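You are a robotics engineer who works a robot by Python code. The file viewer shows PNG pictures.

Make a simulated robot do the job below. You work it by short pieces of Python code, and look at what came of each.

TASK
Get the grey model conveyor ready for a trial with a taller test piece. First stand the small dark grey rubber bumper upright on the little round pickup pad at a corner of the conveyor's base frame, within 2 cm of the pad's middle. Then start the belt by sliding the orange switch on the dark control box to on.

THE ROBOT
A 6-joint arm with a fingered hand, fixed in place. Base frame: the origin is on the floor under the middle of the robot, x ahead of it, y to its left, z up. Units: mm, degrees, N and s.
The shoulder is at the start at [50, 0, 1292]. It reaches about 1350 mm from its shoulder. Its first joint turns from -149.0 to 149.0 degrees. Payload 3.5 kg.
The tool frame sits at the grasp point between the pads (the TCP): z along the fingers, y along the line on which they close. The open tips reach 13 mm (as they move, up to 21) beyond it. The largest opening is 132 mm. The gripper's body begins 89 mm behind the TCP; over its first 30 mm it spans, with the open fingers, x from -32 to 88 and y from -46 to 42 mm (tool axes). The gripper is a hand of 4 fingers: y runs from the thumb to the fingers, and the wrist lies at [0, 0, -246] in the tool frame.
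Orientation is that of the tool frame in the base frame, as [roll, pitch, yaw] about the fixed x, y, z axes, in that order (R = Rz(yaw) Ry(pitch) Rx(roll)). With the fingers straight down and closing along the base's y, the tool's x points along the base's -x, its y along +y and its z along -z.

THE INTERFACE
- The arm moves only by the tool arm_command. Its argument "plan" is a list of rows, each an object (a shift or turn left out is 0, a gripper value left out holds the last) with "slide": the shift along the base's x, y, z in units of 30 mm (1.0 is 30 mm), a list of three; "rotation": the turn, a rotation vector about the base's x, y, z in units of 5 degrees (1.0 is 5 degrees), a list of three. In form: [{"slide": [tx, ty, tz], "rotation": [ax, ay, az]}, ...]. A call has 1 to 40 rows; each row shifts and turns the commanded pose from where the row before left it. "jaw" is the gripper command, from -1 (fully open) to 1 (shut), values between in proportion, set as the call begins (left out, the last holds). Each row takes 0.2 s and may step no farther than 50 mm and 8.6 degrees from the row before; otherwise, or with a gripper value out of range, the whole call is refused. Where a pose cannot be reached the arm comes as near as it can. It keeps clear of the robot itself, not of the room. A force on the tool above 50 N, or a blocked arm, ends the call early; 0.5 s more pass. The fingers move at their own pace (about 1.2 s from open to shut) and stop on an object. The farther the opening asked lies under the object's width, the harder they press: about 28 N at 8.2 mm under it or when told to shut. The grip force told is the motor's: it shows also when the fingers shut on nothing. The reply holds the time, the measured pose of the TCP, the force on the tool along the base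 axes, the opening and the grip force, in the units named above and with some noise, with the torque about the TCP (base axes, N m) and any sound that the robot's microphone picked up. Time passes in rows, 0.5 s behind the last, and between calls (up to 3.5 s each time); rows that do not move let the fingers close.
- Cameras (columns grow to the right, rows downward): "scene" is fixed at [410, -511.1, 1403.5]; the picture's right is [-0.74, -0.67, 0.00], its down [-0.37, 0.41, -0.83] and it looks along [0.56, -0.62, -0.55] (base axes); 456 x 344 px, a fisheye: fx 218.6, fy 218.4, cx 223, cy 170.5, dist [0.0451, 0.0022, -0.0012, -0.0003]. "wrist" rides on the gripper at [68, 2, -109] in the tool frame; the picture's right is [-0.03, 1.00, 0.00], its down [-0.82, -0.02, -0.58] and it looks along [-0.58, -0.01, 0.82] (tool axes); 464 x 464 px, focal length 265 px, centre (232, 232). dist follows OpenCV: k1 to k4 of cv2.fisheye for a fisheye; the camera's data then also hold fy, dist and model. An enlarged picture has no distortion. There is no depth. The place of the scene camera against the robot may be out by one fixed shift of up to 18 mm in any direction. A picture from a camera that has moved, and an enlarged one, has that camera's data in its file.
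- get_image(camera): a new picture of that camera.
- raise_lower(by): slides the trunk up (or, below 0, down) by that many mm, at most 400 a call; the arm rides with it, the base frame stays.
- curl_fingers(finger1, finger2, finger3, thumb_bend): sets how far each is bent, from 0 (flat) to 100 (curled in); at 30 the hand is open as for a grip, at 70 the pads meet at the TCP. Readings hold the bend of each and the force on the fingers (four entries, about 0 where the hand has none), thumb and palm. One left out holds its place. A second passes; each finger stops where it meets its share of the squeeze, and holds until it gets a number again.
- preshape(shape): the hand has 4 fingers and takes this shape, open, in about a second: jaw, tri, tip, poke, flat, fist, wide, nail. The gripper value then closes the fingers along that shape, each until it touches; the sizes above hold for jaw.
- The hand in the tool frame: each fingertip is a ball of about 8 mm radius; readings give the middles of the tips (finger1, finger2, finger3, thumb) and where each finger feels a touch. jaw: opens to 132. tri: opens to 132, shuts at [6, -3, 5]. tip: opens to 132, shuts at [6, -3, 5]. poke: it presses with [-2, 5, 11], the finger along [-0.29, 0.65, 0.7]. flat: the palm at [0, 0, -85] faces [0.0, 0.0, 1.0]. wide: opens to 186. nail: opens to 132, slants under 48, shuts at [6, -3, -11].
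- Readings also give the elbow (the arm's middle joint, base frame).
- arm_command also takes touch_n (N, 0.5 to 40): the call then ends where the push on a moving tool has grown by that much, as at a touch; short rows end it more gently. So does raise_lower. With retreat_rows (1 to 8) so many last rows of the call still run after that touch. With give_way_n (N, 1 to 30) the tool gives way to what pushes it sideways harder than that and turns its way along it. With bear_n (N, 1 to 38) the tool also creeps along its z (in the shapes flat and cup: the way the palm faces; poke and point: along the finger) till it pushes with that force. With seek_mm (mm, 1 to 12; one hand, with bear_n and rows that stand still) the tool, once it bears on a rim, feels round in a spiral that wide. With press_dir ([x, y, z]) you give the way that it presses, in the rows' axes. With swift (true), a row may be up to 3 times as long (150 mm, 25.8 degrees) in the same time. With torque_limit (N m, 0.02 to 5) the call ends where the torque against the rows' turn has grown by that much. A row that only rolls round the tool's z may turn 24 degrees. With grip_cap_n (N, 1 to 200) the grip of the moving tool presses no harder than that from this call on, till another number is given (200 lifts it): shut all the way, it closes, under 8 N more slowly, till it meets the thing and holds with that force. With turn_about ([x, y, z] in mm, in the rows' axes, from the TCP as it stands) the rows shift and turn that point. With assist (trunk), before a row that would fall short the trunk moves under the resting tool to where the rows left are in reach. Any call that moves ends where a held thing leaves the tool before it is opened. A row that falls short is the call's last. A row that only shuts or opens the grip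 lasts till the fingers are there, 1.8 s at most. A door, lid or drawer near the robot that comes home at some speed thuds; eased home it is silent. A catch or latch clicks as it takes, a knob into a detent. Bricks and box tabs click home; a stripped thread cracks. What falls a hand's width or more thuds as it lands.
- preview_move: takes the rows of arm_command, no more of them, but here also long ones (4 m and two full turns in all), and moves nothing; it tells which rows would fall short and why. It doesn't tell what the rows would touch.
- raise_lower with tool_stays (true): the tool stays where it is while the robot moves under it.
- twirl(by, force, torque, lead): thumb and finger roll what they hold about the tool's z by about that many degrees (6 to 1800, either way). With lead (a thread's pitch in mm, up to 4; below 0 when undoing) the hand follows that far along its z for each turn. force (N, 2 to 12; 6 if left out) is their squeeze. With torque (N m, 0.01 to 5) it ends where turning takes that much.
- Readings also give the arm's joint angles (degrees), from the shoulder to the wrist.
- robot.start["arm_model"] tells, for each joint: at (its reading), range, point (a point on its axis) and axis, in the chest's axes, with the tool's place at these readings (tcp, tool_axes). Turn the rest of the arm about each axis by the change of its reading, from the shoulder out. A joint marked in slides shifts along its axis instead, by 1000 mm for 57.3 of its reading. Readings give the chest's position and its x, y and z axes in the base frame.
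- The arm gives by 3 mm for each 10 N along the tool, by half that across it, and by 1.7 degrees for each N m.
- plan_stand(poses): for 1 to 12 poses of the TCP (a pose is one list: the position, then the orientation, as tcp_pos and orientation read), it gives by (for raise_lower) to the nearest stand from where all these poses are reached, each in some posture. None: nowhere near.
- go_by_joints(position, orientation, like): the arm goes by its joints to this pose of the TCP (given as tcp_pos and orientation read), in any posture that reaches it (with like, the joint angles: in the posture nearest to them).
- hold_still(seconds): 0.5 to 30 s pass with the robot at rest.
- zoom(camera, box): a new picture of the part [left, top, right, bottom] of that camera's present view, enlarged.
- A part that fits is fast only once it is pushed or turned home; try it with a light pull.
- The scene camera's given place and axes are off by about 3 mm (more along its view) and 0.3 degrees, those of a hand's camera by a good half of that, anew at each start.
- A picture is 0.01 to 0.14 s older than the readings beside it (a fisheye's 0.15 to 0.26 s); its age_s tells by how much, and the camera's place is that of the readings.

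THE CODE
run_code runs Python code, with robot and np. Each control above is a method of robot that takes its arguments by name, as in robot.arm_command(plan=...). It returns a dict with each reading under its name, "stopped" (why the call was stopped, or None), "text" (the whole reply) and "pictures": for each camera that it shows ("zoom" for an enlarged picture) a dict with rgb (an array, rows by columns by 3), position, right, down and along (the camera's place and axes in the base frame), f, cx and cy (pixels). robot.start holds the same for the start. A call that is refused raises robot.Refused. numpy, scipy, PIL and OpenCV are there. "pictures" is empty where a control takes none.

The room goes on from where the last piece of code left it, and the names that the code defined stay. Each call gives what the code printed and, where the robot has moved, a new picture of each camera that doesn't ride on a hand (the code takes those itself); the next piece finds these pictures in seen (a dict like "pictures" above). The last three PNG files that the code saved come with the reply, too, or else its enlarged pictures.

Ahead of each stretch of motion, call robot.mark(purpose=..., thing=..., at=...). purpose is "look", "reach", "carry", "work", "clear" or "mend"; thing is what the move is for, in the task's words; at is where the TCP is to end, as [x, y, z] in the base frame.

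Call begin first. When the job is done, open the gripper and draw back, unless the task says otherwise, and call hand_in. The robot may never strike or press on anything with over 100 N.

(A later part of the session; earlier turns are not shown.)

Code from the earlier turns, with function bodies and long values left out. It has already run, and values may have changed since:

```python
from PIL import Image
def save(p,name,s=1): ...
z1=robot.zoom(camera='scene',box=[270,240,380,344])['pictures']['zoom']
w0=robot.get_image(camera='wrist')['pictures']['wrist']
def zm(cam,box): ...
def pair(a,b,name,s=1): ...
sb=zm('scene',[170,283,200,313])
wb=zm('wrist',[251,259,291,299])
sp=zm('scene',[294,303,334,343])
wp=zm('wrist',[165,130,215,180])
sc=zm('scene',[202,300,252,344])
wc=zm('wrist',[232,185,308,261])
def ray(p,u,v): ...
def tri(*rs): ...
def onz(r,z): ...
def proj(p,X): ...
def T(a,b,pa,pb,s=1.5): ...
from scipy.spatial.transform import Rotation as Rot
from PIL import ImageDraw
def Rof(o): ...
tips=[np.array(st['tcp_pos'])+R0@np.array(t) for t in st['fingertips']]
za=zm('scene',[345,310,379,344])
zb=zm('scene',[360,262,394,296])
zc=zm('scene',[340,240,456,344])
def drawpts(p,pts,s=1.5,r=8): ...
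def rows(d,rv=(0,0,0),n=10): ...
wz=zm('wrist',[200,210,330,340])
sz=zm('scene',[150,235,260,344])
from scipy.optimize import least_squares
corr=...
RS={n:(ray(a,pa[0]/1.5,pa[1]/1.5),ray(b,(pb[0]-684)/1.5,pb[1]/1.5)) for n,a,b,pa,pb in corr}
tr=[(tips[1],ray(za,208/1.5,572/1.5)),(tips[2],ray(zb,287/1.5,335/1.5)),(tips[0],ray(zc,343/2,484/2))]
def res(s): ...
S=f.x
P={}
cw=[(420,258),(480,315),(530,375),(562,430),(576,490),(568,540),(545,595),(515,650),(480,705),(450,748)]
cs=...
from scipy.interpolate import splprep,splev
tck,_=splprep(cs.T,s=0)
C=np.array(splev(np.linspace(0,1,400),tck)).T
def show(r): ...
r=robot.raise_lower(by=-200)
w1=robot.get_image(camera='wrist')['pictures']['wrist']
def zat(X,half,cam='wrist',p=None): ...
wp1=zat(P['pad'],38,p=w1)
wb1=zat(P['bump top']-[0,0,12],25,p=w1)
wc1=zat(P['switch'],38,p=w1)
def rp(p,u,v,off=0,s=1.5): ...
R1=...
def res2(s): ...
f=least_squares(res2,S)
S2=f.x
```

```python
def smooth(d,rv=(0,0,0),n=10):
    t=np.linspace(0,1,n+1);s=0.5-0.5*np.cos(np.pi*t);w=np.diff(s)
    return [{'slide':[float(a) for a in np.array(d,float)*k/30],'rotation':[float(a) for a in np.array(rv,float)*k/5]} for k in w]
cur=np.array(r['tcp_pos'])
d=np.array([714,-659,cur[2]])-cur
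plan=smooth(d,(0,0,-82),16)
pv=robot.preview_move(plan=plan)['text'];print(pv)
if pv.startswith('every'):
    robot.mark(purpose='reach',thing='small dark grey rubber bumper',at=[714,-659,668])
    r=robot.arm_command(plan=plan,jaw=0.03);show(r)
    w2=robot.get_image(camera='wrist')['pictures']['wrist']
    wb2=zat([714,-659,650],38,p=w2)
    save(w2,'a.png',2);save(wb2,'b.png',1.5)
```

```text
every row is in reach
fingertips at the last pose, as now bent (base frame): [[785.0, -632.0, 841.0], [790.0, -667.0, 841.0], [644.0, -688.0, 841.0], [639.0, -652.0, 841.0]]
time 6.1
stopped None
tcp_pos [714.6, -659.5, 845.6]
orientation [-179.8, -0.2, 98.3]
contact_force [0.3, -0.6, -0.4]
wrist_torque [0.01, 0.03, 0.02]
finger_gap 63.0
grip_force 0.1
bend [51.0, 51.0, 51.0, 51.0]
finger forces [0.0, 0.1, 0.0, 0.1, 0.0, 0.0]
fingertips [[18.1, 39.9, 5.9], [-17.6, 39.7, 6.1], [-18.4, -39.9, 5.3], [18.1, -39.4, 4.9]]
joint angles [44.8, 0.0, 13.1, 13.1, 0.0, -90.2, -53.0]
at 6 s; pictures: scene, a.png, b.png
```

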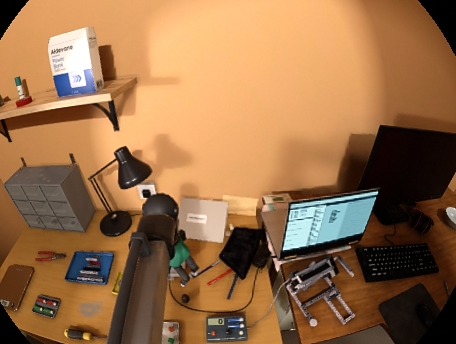

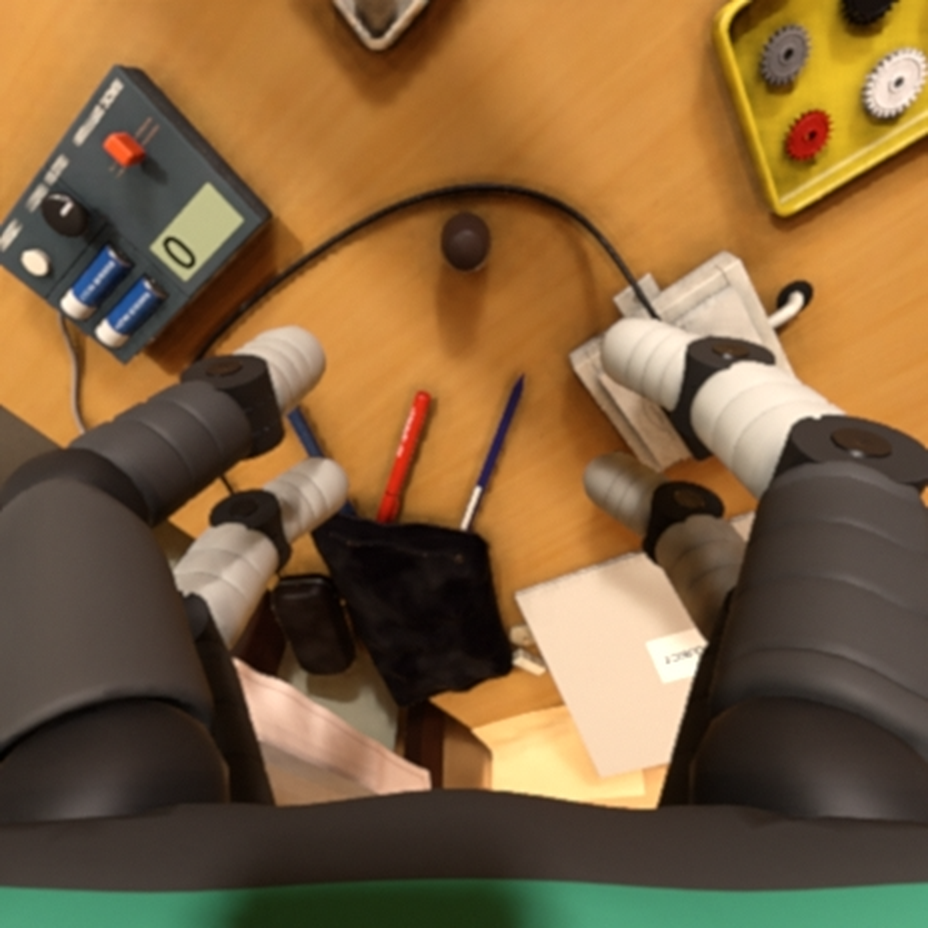

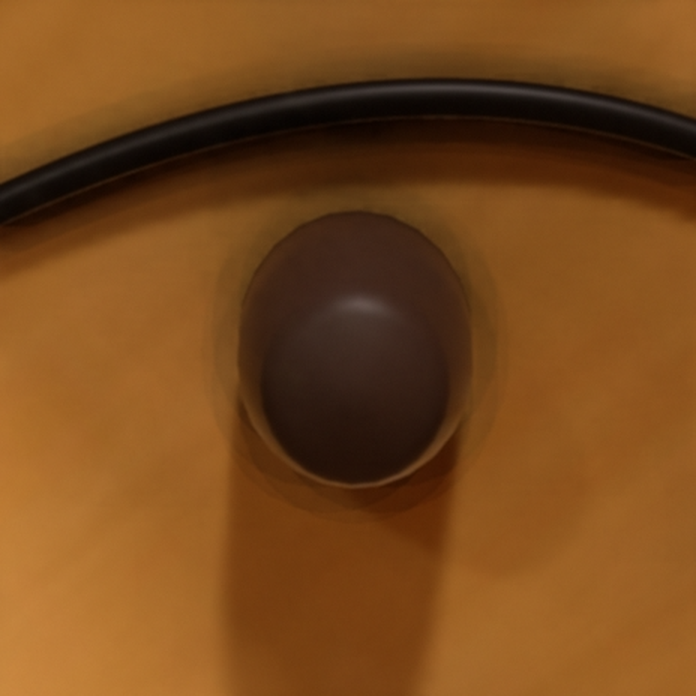

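```python
wc2=zm('wrist',[0,25,150,175]);ws2=zm('wrist',[40,50,84,94]);wk2=zm('wrist',[240,110,400,270])
save(wc2,'a.png',2);save(ws2,'b.png',1.5);save(wk2,'c.png',2)
print(w2['position'],r['tcp_pos'],r['orientation'])
for p in (w0,w1,w2,wb2,wc2,ws2): print([round(float(a),4) for k in ('position','right','down','along') for a in p[k]])
```

```text
[ 705.9 -591.9  955. ] [714.6, -659.5, 845.6] [-179.8, -0.2, 98.3]
[197.3, -750.9, 1155.0, 0.0259, 0.9997, 0.0014, 0.815, -0.0218, 0.5791, 0.5789, -0.0138, -0.8153]
[196.6, -750.4, 954.0, 0.0265, 0.9997, -0.0001, 0.8154, -0.0217, 0.5784, 0.5782, -0.0153, -0.8158]
[705.9, -591.9, 955.0, 0.9931, 0.1168, -0.0023, 0.097, -0.8129, 0.5742, 0.0651, -0.5706, -0.8187]
[705.9, -591.9, 955.0, 0.9931, 0.1168, -0.0023, 0.097, -0.8129, 0.5742, 0.0651, -0.5706, -0.8187]
[705.9, -591.9, 955.0, 0.9931, 0.1168, -0.0023, 0.097, -0.8129, 0.5742, 0.0651, -0.5706, -0.8187]
[705.9, -591.9, 955.0, 0.9931, 0.1168, -0.0023, 0.097, -0.8129, 0.5742, 0.0651, -0.5706, -0.8187]
at 6 s; pictures: a.png, b.png, c.png
```

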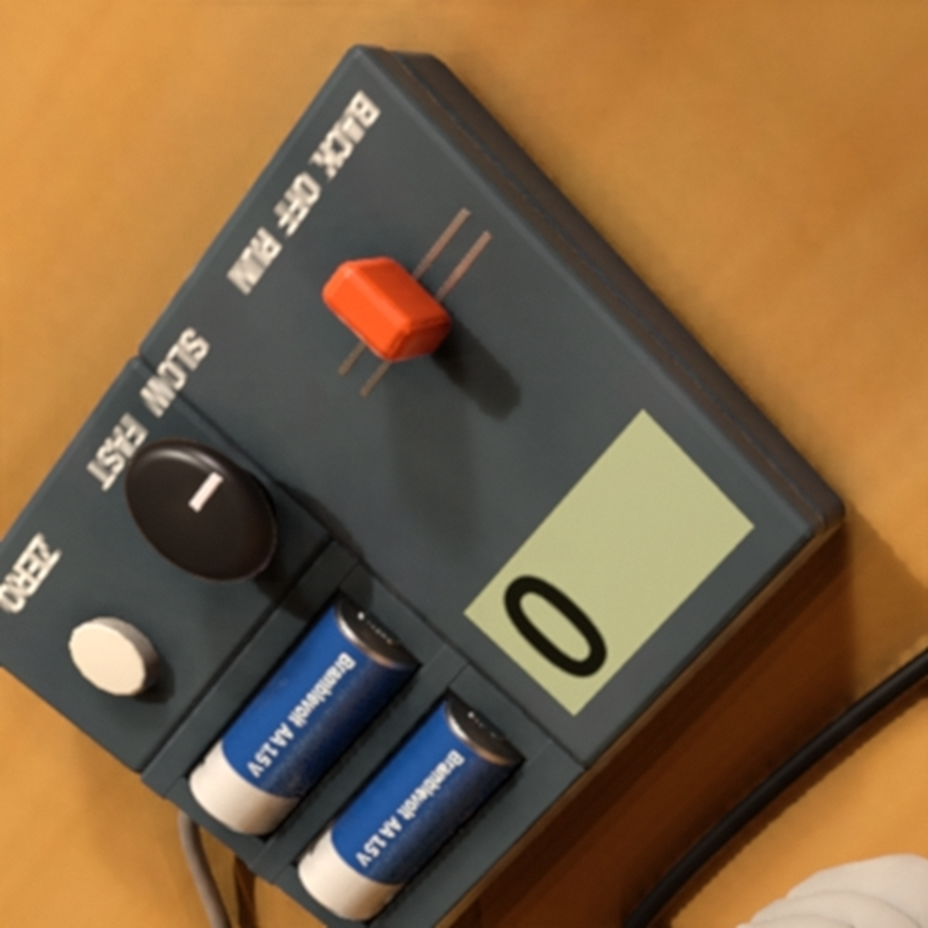

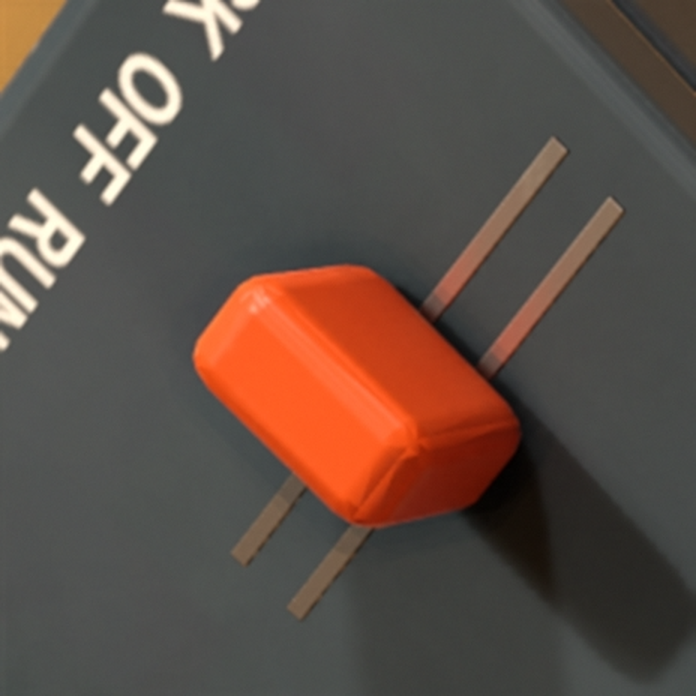

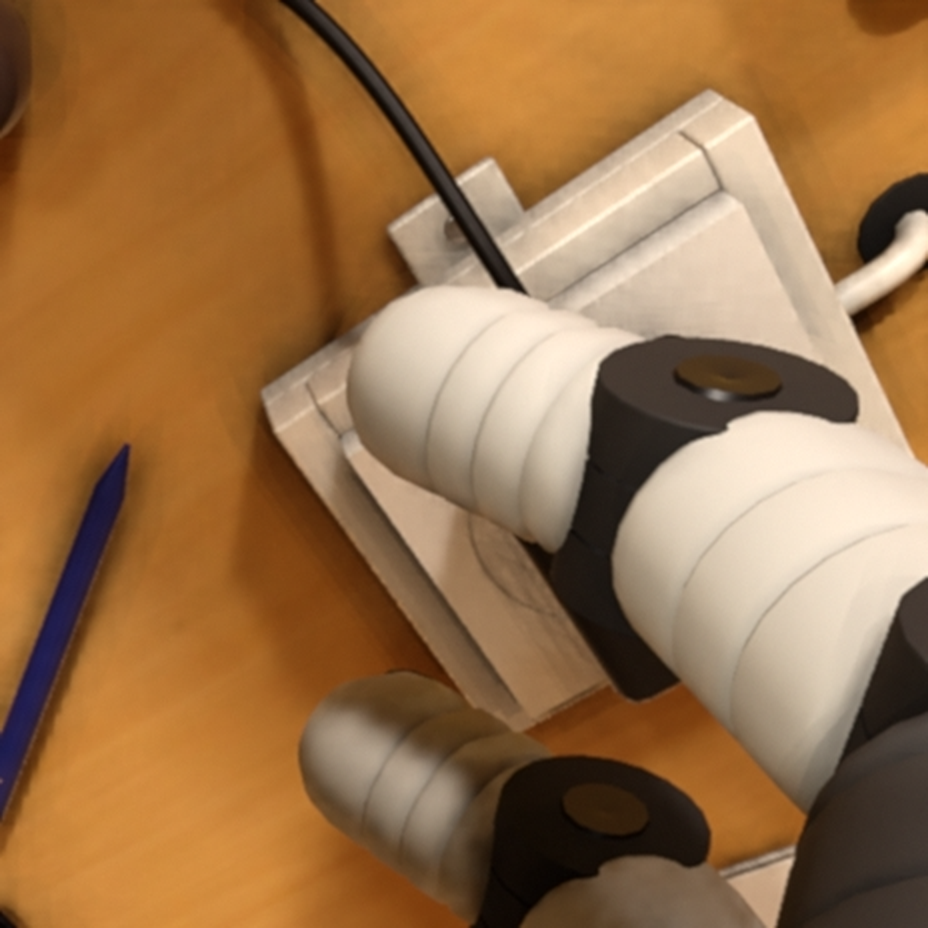

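```python
import cv2
OB={}  # name -> list of (view, ray)
def add(n,view,r_): OB.setdefault(n,[]).append((view,r_))
for n,(a,b) in RS.items():
    if n in('bump top','switch','sock','adapter','box tl'): continue
    add(n,'s',a);add(n,'w0',b)
    if n in R1: add(n,'w1',R1[n])
add('knot','w0',rp(wp,888,157,684));add('knot','w1',rp(wp1,175,134));add('knot','s',rp(sp,358,293))
for n,(u,v) in {'lcd tl':(754,527),'lcd bl':(643,409),'lcd br':(464,613),'lcd tr':(575,716),'zero':(107,659)}.items(): add(n,'w2',rp(wc2,u,v,0,2))
add('pen','w2',rp(wk2,128,444,0,2));add('screw','w2',rp(wk2,461,232,0,2))
VW={'s':sb,'w0':w0,'w1':w1,'w2':w2}
def axes(p): return np.array([p['right'],p['down'],p['along']]).T
def adj(par,view,r_,names):
    o,d=r_
    if view=='s':
        return o+par[0:3],Rot.from_rotvec(np.radians(par[3:6])).apply(d)
    A=axes(VW[view]);i=12+6*names.index(view)
    return o+A@par[6:9]+par[i:i+3],Rot.from_rotvec(np.radians(A@par[9:12]+par[i+3:i+6])).apply(d)
def BA():
    names=[v for v in VW if v!='s']
    sig=np.array([10]*3+[0.25]*3+[1.5]*3+[0.15]*3+([0.5]*3+[0.08]*3)*len(names))
    def rf(par):
        r_=list(par/sig)
        for n,l in OB.items():
            rs=[adj(par,v,q,names) for v,q in l];x,rr=tri(*rs)
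            for (o,d),e in zip(rs,rr): r_+=list(e/(0.1+0.0006*np.linalg.norm(x-o)))
        return np.array(r_)
    f=least_squares(rf,np.zeros(len(sig)));return f.x,names,f.cost
par,names,c=BA();np.set_printoptions(precision=2);print(par,c)
Q={}
for n,l in OB.items():
    x,rr=tri(*[adj(par,v,q,names) for v,q in l]);Q[n]=x;print(n,x,np.round([np.linalg.norm(e) for e in rr],1))
def fix(p,view):
    q=dict(p);o,_=adj(par,view,(np.array(p['position']),np.array(p['along'])),names);q['position']=o
    for k in('right','down','along'): q[k]=adj(par,view,(o,np.array(p[k])),names)[1]
    return q
print('bump top',tri(rp(fix(sb,'s'),352,303),rp(fix(wb,'w0'),1047,430,684),rp(fix(wb1,'w1'),1058,395,696),rp(fix(wb2,'w2'),355,388)))
```

```text
[-9.53  2.49  4.14  0.1   0.2  -0.01  0.1  -0.46 -0.21  0.01 -0.04  0.
  0.06 -0.09 -0.17 -0.03  0.06 -0.02 -0.08  0.05  0.03  0.02 -0.04 -0.03
  0.05  0.03  0.13 -0.01 -0.01  0.04] 11.702968234714518
pad [ 326.99 -814.33  767.09] [0.1 0.1 0.1]
hole [ 340.99 -822.83  765.25] [0.2 0.2 0.1]
zero [ 487.25 -692.22  663.39] [0.1 0.1 0.2 0. ]
knob [ 515.32 -664.29  673.26] [0.2 0.3 0.2]
lcd tl [ 599.24 -658.32  660.62] [0.1 0.1 0.  0.1]
lcd bl [ 583.66 -642.91  660.68] [0.3 0.3 0.1 0.2]
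lcd br [ 548.35 -678.14  660.49] [0.1 0.1 0.2 0. ]
lcd tr [ 563.61 -693.82  659.72] [0.1 0.2 0.1]
pen [ 761.22 -735.86  639.91] [0.7 0.4 0.8]
screw [ 820.33 -679.33  640.34] [0.6 0.7 0.3 0.7]
knot [ 314.26 -832.7   749.84] [0. 0. 0.]
bump top (array([ 713.94, -659.48,  664.12]), [array([ 0.08,  0.26, -0.02]), array([0.03, 0.09, 0.05]), array([-0.12,  0.17, -0.16]), array([ 0.  , -0.53,  0.12])])
at 6 s; pictures: none, as the robot has not moved
```

```python
def mask_bump(p,seed):
    im=cv2.GaussianBlur(p['rgb'].astype(np.float32),(0,0),1)
    Rr,G,B=im[...,0],im[...,1],im[...,2]
    m=((Rr-B)/(Rr+B+30)<0.33)|(Rr<45)
    m=cv2.morphologyEx(m.astype(np.uint8),cv2.MORPH_OPEN,np.ones((35,35),np.uint8)*cv2.getStructuringElement(cv2.MORPH_ELLIPSE,(35,35)))
    n,lab=cv2.connectedComponents(m);m=(lab==lab[seed[1],seed[0]]).astype(np.uint8)
    cs=cv2.findContours(m,cv2.RETR_EXTERNAL,cv2.CHAIN_APPROX_NONE)[0]
    return cv2.convexHull(max(cs,key=len))[:,0].astype(float)+0.5
BV=[(fix(sb,'s'),(236,225)),(fix(wb,'w0'),(236,240)),(fix(wb1,'w1'),(228,200)),(fix(wb2,'w2'),(236,232))]
H=[mask_bump(p,s) for p,s in BV]
ang=np.linspace(0,2*np.pi,48,endpoint=False);D=np.c_[np.cos(ang),np.sin(ang)]
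def model(q):
    x,y,z0,r0,h1,h2,r2,h3=q
    return np.vstack([np.c_[x+rr*D[:,0],y+rr*D[:,1],np.full(48,z0+h)] for rr,h in((r0,0),(r0,h1),(r2,h2),(r2*0.6,h3))])
def projs(p,X):
    d=X-p['position'];z=d@p['along'];return np.c_[p['cx']+p['f']*(d@p['right'])/z,p['cy']+p['f']*(d@p['down'])/z]
def rb(q):
    X=model(q);return np.concatenate([((projs(p,X)@D.T).max(0)-(h@D.T).max(0))*np.linalg.norm(X[0]-p['position'])/p['f'] for (p,s),h in zip(BV,H)])
f=least_squares(rb,[714,-659.5,637,14,15,27,10,29],loss='soft_l1',f_scale=0.3);qb=f.x;print(qb,np.std(f.fun))
ims=[]
for (p,s),h in zip(BV,H):
    im=p['rgb'].copy();cv2.polylines(im,[h.astype(np.int32)],True,(0,255,0),1)
    for u,v in projs(p,model(qb)): cv2.circle(im,(int(u),int(v)),1,(0,255,255),-1)
    ims.append(im[:456,:456])
Image.fromarray(np.vstack([np.hstack(ims[:2]),np.hstack(ims[2:])])).save('a.png')
```

```text
[ 713.02 -657.39  704.03   -0.   -111.53  -38.81   10.59  -37.49] 18.353317953482282
at 6 s; pictures: a.png
```

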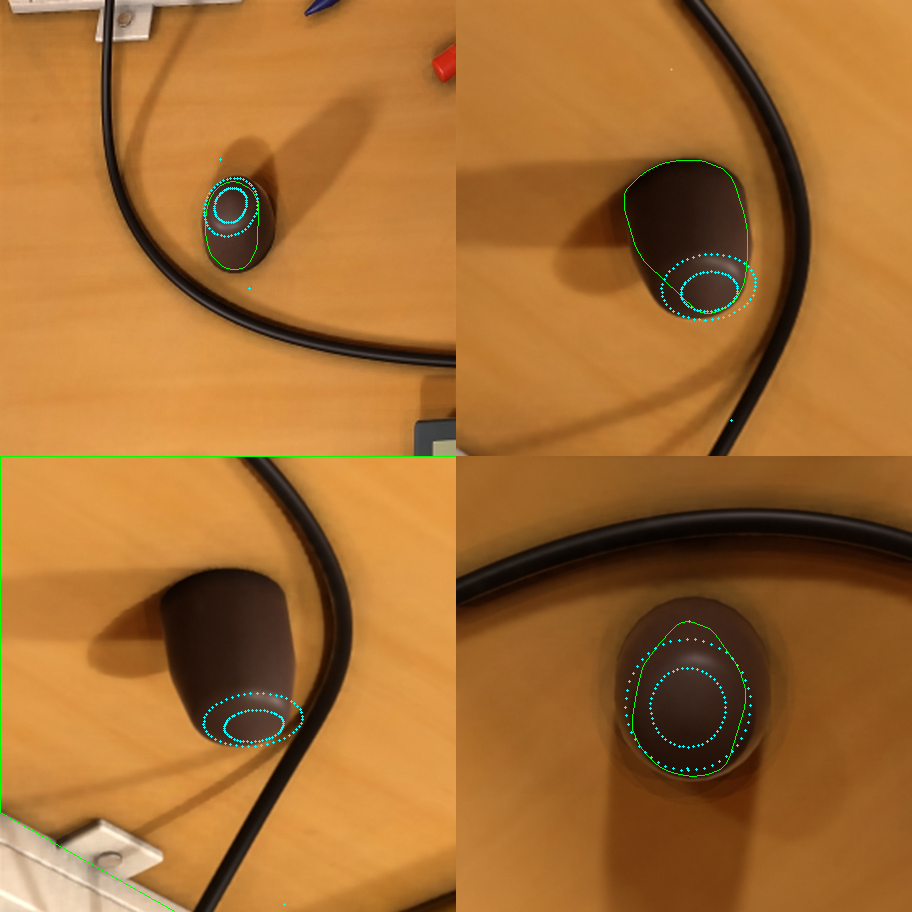

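```python
H=[np.array([(356,264),(378,270),(396,290),(409,315),(413,340),(407,372),(388,397),(352,410),(325,402),(309,378),(303,340),(307,312),(320,282),(336,268)])/1.5,
(np.array([(1030,238),(1070,243),(1100,260),(1116,285),(1124,325),(1128,362),(1122,410),(1112,445),(1085,470),(1042,478),(1005,469),(981,449),(955,400),(944,360),(938,298),(950,272),(985,247)])-[684,0])/1.5,
(np.array([(1035,168),(1080,174),(1110,189),(1124,212),(1133,270),(1139,315),(1133,385),(1122,412),(1095,429),(1055,436),(1015,427),(990,407),(965,355),(950,310),(942,260),(937,218),(952,194),(990,174)])-[696,0])/1.5,
np.array([(357,211),(400,220),(440,251),(465,298),(473,355),(463,412),(437,456),(400,481),(355,489),(310,480),(272,452),(246,405),(238,352),(247,295),(272,250),(312,220)])/1.5]
f=least_squares(rb,[714,-659.5,637,14,15,27,10,29],loss='soft_l1',f_scale=0.3);qb=f.x;print(qb,np.std(f.fun))
ims=[]
for (p,s),h in zip(BV,H):
    im=p['rgb'].copy()
    for u,v in projs(p,model(qb)): cv2.circle(im,(int(u),int(v)),1,(0,255,255),-1)
    ims.append(im[:456,:456])
Image.fromarray(np.vstack([np.hstack(ims[:2]),np.hstack(ims[2:])])).save('a.png')
p2=fix(w2,'w2')
for u,v in [(330,243),(380,215),(430,195),(480,188),(530,195),(575,215)]: print(onz(rp(p2,u,v,0,2),qb[2]+2.5))
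```

```text
[ 714.1  -659.29  637.1    14.1    13.88   27.72    9.74   29.  ] 0.3368395895122854
[ 638.43 -669.47  639.6 ]
[ 665.97 -651.64  639.6 ]
[ 692.32 -638.6   639.6 ]
[ 718.47 -632.13  639.6 ]
[ 745.51 -632.31  639.6 ]
[ 771.75 -639.12  639.6 ]
at 6 s; pictures: a.png
```

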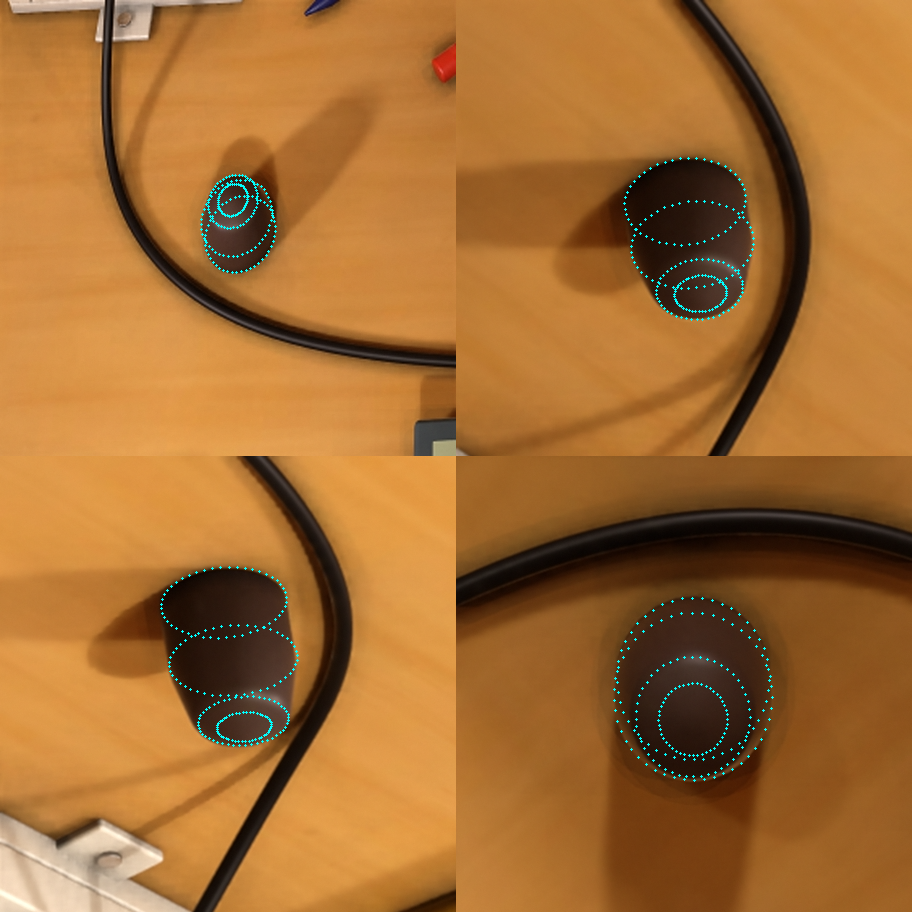

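```python
robot.mark(purpose='reach',thing='small dark grey rubber bumper',at=[714,-659,657])
r=robot.raise_lower(by=-165);show(r)
w3=robot.get_image(camera='wrist')['pictures']['wrist']
VW['w3']=w3
wb3=zat([714,-659,650],90,p=w3)
def fixw(p):
    q=dict(p);A=axes(p);q['position']=np.array(p['position'])+A@par[6:9]
    Rr=Rot.from_rotvec(np.radians(A@par[9:12]))
    for k in('right','down','along'): q[k]=Rr.apply(np.array(p[k]))
    return q
def tipsw(r): return [np.array(r['tcp_pos'])+Rof(r['orientation'])@np.array(t) for t in r['fingertips']]
im=drawpts(fixw(wb3),tipsw(r),2);dd=ImageDraw.Draw(im)
for u,v in projs(fixw(wb3),model(qb))*2: dd.ellipse([u-1,v-1,u+1,v+1],fill=(0,255,0))
im.save('b.png');save(w3,'a.png',2)
```

```text
time 8.3
stopped None
tcp_pos [714.3, -659.6, 680.2]
orientation [-179.8, -0.2, 98.4]
contact_force [0.3, 0.1, 0.7]
wrist_torque [0.0, 0.03, -0.02]
finger_gap 63.0
grip_force 0.1
bend [51.0, 51.0, 51.0, 51.0]
finger forces [0.0, 0.1, 0.0, 0.0, 0.0, 0.0]
fingertips [[18.1, 39.9, 5.9], [-17.6, 39.7, 6.1], [-18.4, -39.9, 5.3], [18.1, -39.4, 4.9]]
joint angles [44.8, 0.0, 13.1, 13.1, 0.1, -90.2, -53.1]
at 8 s; pictures: scene, b.png, a.png
```

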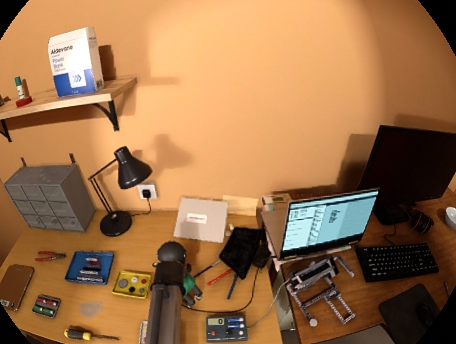

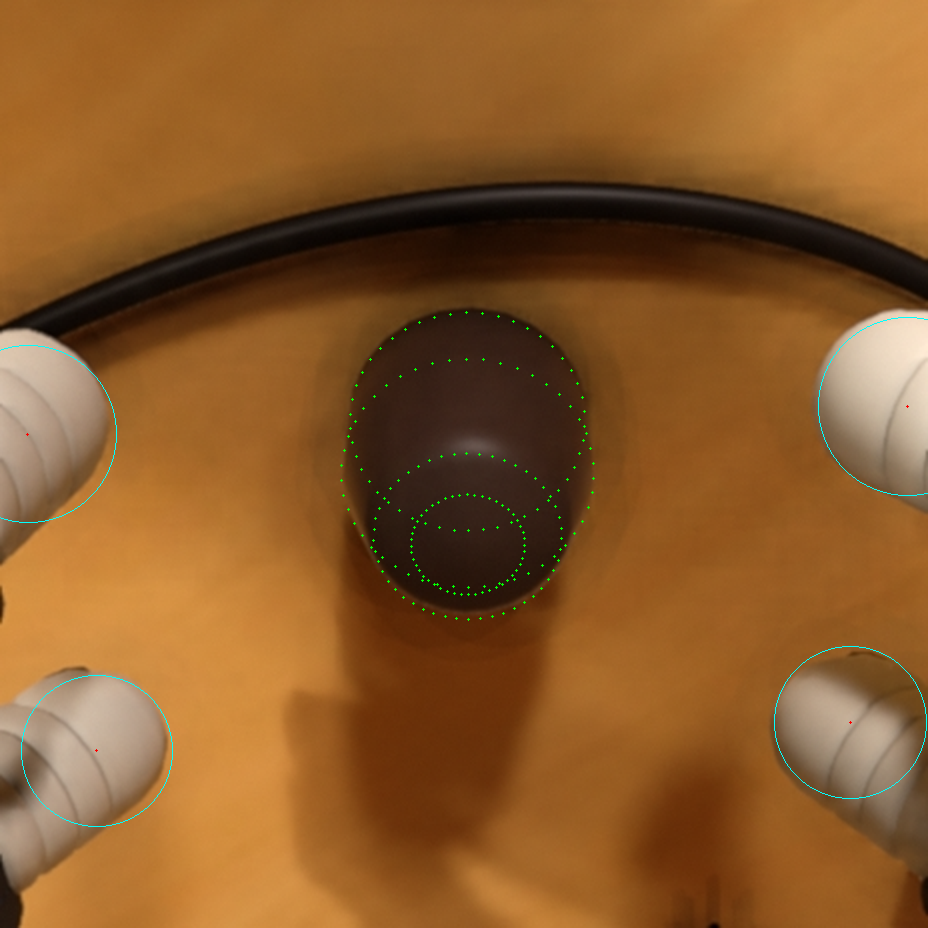

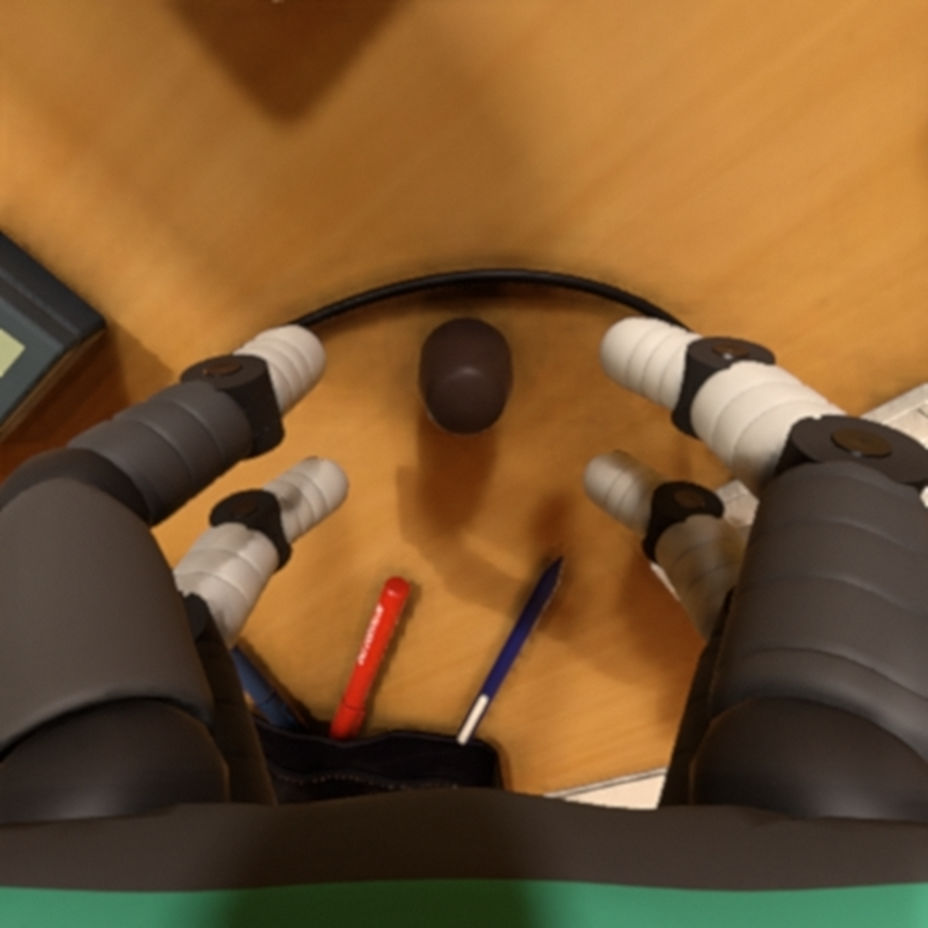

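```python
robot.mark(purpose='reach',thing='small dark grey rubber bumper',at=[714,-659,657])
r=robot.raise_lower(by=-23.5,touch_n=3);show(r)
if r['stopped'] is None and max(r['finger forces'])<0.5:
    r=robot.arm_command(plan=[{'slide':[0,0,0]}]*2,jaw=1,grip_cap_n=6);print(r['text'])
w4=robot.get_image(camera='wrist')['pictures']['wrist']
wb4=zat([714,-659,650],90,p=w4)
im=drawpts(fixw(wb4),tipsw(r),2);dd=ImageDraw.Draw(im)
for u,v in projs(fixw(wb4),model(qb))*2: dd.ellipse([u-1,v-1,u+1,v+1],fill=(0,255,0))
im.save('b.png')
```

```text
time 10.4
stopped None
tcp_pos [715.0, -659.7, 657.7]
orientation [-179.8, -0.2, 98.4]
contact_force [0.2, 0.0, -0.1]
wrist_torque [-0.01, -0.01, -0.01]
finger_gap 63.0
grip_force 0.1
bend [51.0, 51.0, 51.0, 51.0]
finger forces [0.1, 0.0, 0.1, 0.0, 0.0, 0.0]
fingertips [[18.1, 39.9, 5.9], [-17.6, 39.7, 6.1], [-18.4, -39.9, 5.3], [18.1, -39.4, 4.9]]
joint angles [44.8, 0.0, 13.1, 13.1, 0.1, -90.2, -53.1]
time: 13.1
tcp_pos: [715.0, -659.7, 657.9]
orientation: [-179.8, -0.2, 98.4]
contact_force: [0.5, 0.0, 0.1]
mean force: [0.0, 0.04, 0.25]
wrist_torque: [-0.03, -0.03, 0.02]
finger_gap: 0.0
grip_force: 4.9
shape: jaw
bend: [70.0, 70.0, 70.0, 70.0]
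finger forces: [6.0, 5.9, 5.6, 0.0, 6.4, 0.0]
fingertips: [[18.0, 8.8, 6.0], [-18.0, 6.7, 5.4], [-17.8, -7.5, 4.9], [18.9, -4.9, 6.3]]
touch: [[14.5, 3.4, 6.2], [-13.3, 4.3, 6.2], [-13.7, -4.2, 5.9], [15.2, -1.6, 6.1]]
joint angles: [44.8, 0.0, 13.1, 13.1, 0.1, -90.2, -53.1]
elbow: [642.9, -586.4, 906.5]
joints allow a turn about the tool's z of: [220.0, -120.0]
trunk travel left (down, up): [-569.0, 401.0]
chest position: [0.5, -1.1, 903.6]
chest axes: [[1.0, 0.0, 0.0], [0.0, 1.0, 0.0], [0.0, 0.0, 1.0]]
at 13 s; pictures: scene, b.png
```

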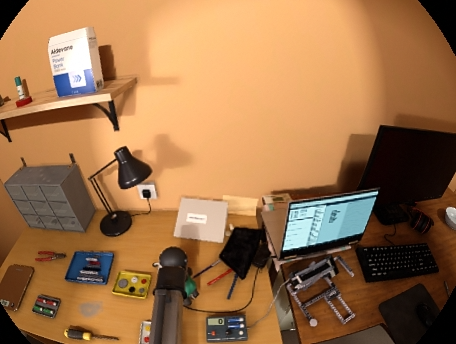

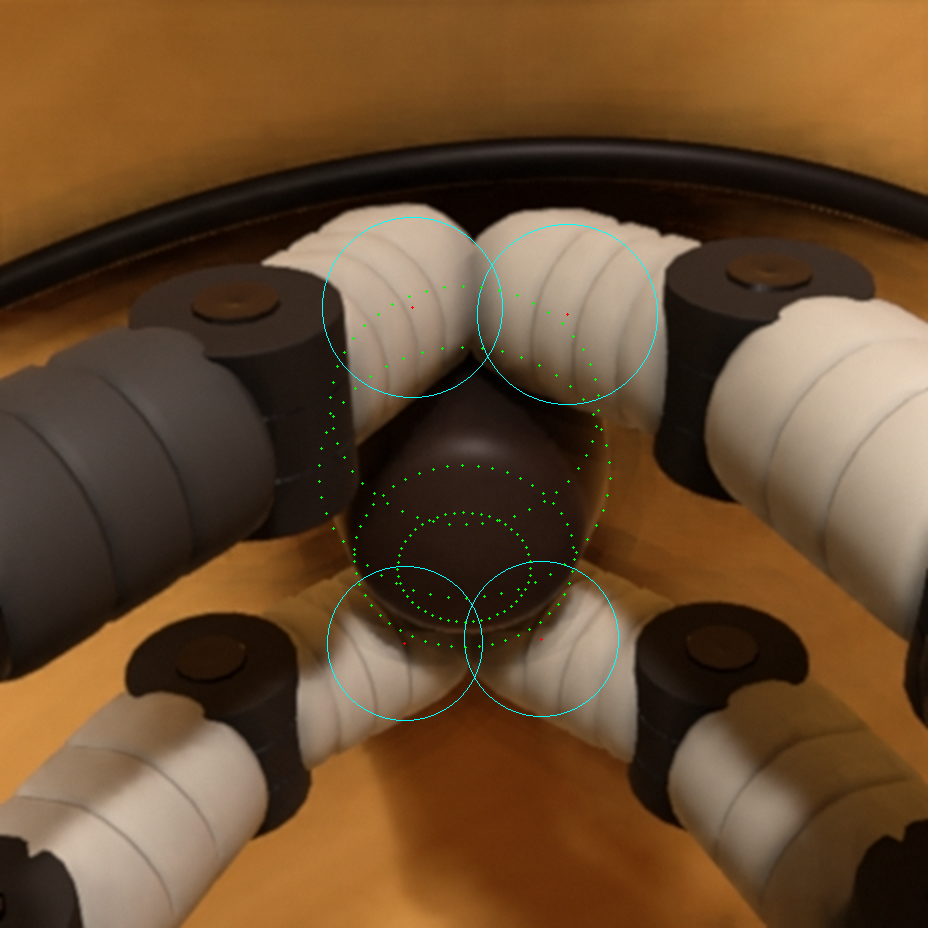

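```python
z_grip=657.8; off_bottom=z_grip-qb[2]
print('conveyor near top',tri(rp(fix(z1,'s'),86,117,0,1),rp(fix(w0,'w0'),299,467,0,2)))
robot.mark(purpose='carry',thing='small dark grey rubber bumper',at=[327,-814,788])
r=robot.raise_lower(by=175);print(r['text'])
w5=robot.get_image(camera='wrist')['pictures']['wrist']
Xb=np.array(r['tcp_pos'])-[0,0,8]
wb5=zat(Xb,90,p=w5)
q5=qb.copy();q5[2]=r['tcp_pos'][2]-off_bottom
im=drawpts(fixw(wb5),tipsw(r),2);dd=ImageDraw.Draw(im)
for u,v in projs(fixw(wb5),model(q5))*2: dd.ellipse([u-1,v-1,u+1,v+1],fill=(0,255,0))
im.save('b.png');save(w5,'a.png',2)
s5=zm('scene',[165,255,215,305]);save(s5,'c.png',2)
```

```text
conveyor near top (array([ 436.4 , -886.19,  814.73]), [array([ 0.32, -0.88,  0.58]), array([-0.32,  0.88, -0.58])])
time: 15.6
tcp_pos: [715.1, -660.5, 833.4]
orientation: [-179.8, -0.2, 98.4]
contact_force: [0.4, -0.1, -0.2]
wrist_torque: [0.0, -0.01, -0.02]
finger_gap: 0.0
grip_force: 4.6
shape: jaw
bend: [70.0, 70.0, 70.0, 70.0]
finger forces: [5.2, 4.6, 5.1, 0.0, 6.3, 0.1]
fingertips: [[18.0, 8.8, 6.0], [-17.6, 8.2, 4.1], [-18.1, -7.4, 6.6], [18.9, -4.9, 6.3]]
touch: [[15.2, 3.7, 6.4], [-13.8, 4.5, 6.1], [-14.3, -4.0, 5.6], [15.3, -2.1, 5.9]]
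joint angles: [44.8, 0.0, 13.1, 13.1, 0.1, -90.2, -53.1]
elbow: [644.6, -592.1, 1077.5]
trunk travel left (down, up): [-744.0, 226.0]
chest position: [-1.2, -0.6, 1078.3]
chest axes: [[1.0, 0.0, 0.0], [0.0, 1.0, 0.0], [0.0, 0.0, 1.0]]
at 16 s; pictures: scene, b.png, a.png, c.png
```

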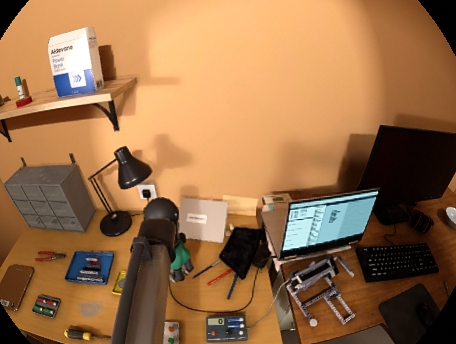

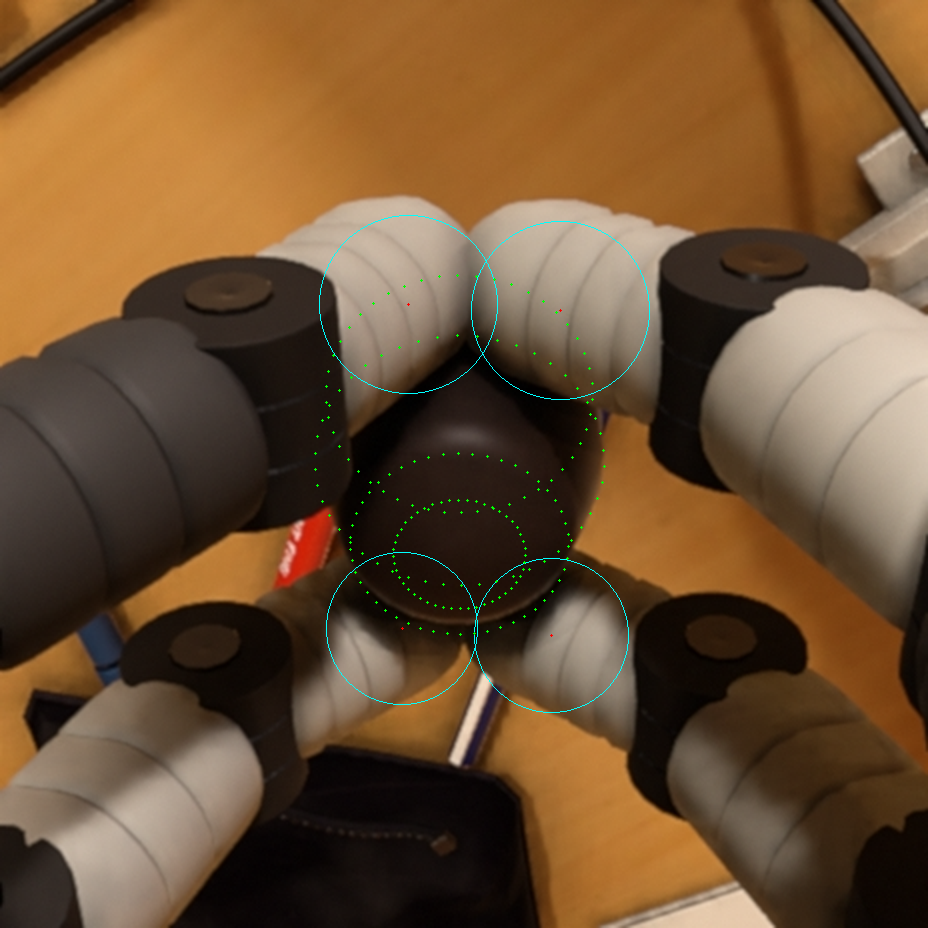

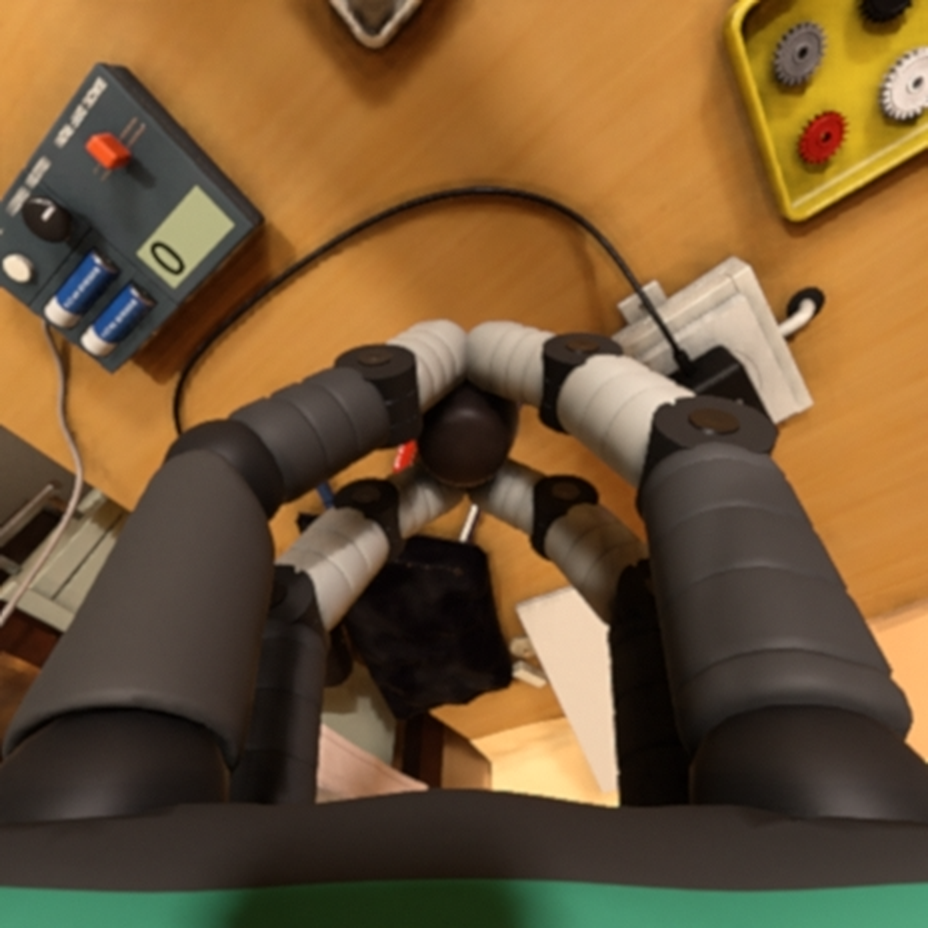

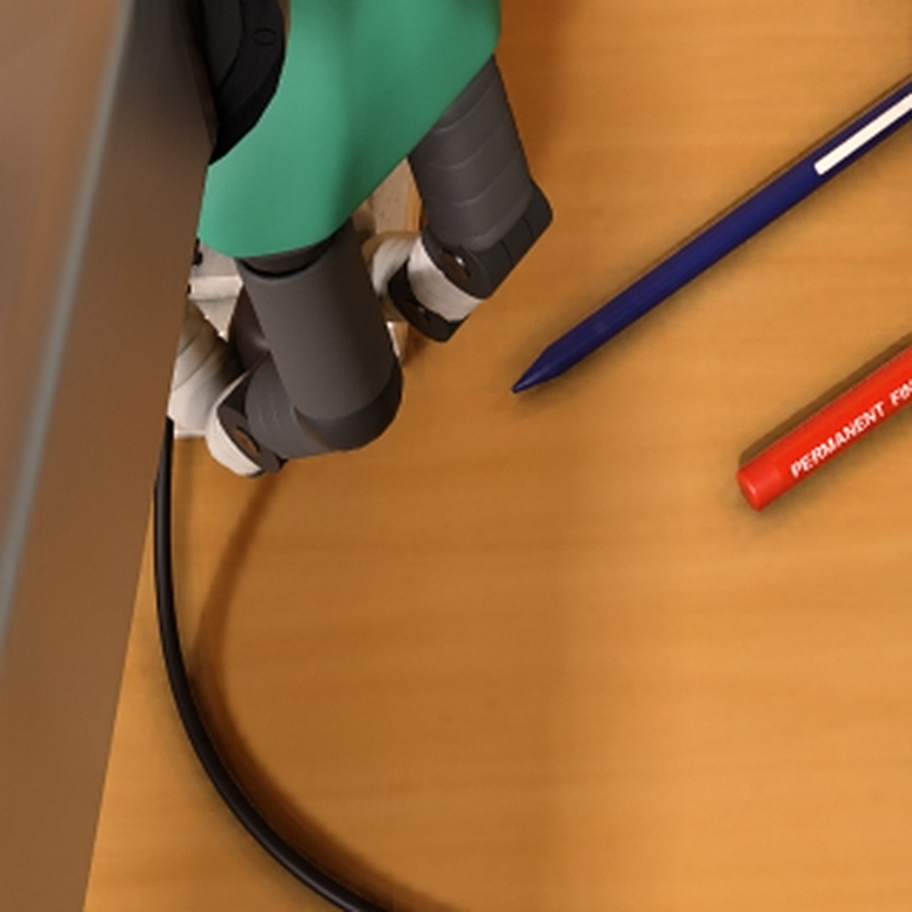

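```python
cur=np.array(r['tcp_pos'])
d=np.array([327.3,-814.6,cur[2]])-cur
plan=smooth(d,(0,0,-26),16)
pv=robot.preview_move(plan=plan)['text'];print(pv)
if pv.startswith('every'):
    robot.mark(purpose='carry',thing='small dark grey rubber bumper',at=[327,-814,788])
    r=robot.arm_command(plan=plan);show(r)
    w6=robot.get_image(camera='wrist')['pictures']['wrist']
    wp6=zat(Q['pad']+[0,0,20],90,p=w6)
    im=drawpts(fixw(wp6),[Q['hole'],Q['knot']],2,r=2.5);dd=ImageDraw.Draw(im)
    padc=np.c_[Q['pad'][0]+12*D[:,0],Q['pad'][1]+12*D[:,1],np.full(48,Q['pad'][2])]
    for u,v in projs(fixw(wp6),padc)*2: dd.ellipse([u-1,v-1,u+1,v+1],fill=(255,0,0))
    q5=qb.copy();q5[:3]=np.array(r['tcp_pos'])-[0,0,off_bottom]
    for u,v in projs(fixw(wp6),model(q5))*2: dd.ellipse([u-1,v-1,u+1,v+1],fill=(0,255,0))
    im.save('b.png');save(w6,'a.png',2)
```

```text
every row is in reach
fingertips at the last pose, as now bent (base frame): [[340.0, -799.0, 826.0], [329.0, -834.0, 827.0], [315.0, -829.0, 826.0], [328.0, -794.0, 826.0]]
time 19.1
stopped None
tcp_pos [327.3, -813.6, 833.3]
orientation [-179.8, 0.2, 72.1]
contact_force [-0.7, -0.6, -1.4]
wrist_torque [0.0, -0.02, -0.04]
finger_gap 0.0
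grip_force 3.9
bend [70.0, 70.0, 70.0, 70.0]
finger forces [5.5, 4.7, 5.1, 0.0, 6.4, 0.1]
fingertips [[18.0, 8.8, 6.0], [-17.7, 6.7, 5.1], [-18.1, -7.4, 6.6], [18.9, -4.9, 6.3]]
joint angles [71.1, 0.0, 10.9, 10.9, -0.3, -90.0, -53.3]
at 19 s; pictures: scene, b.png, a.png
```

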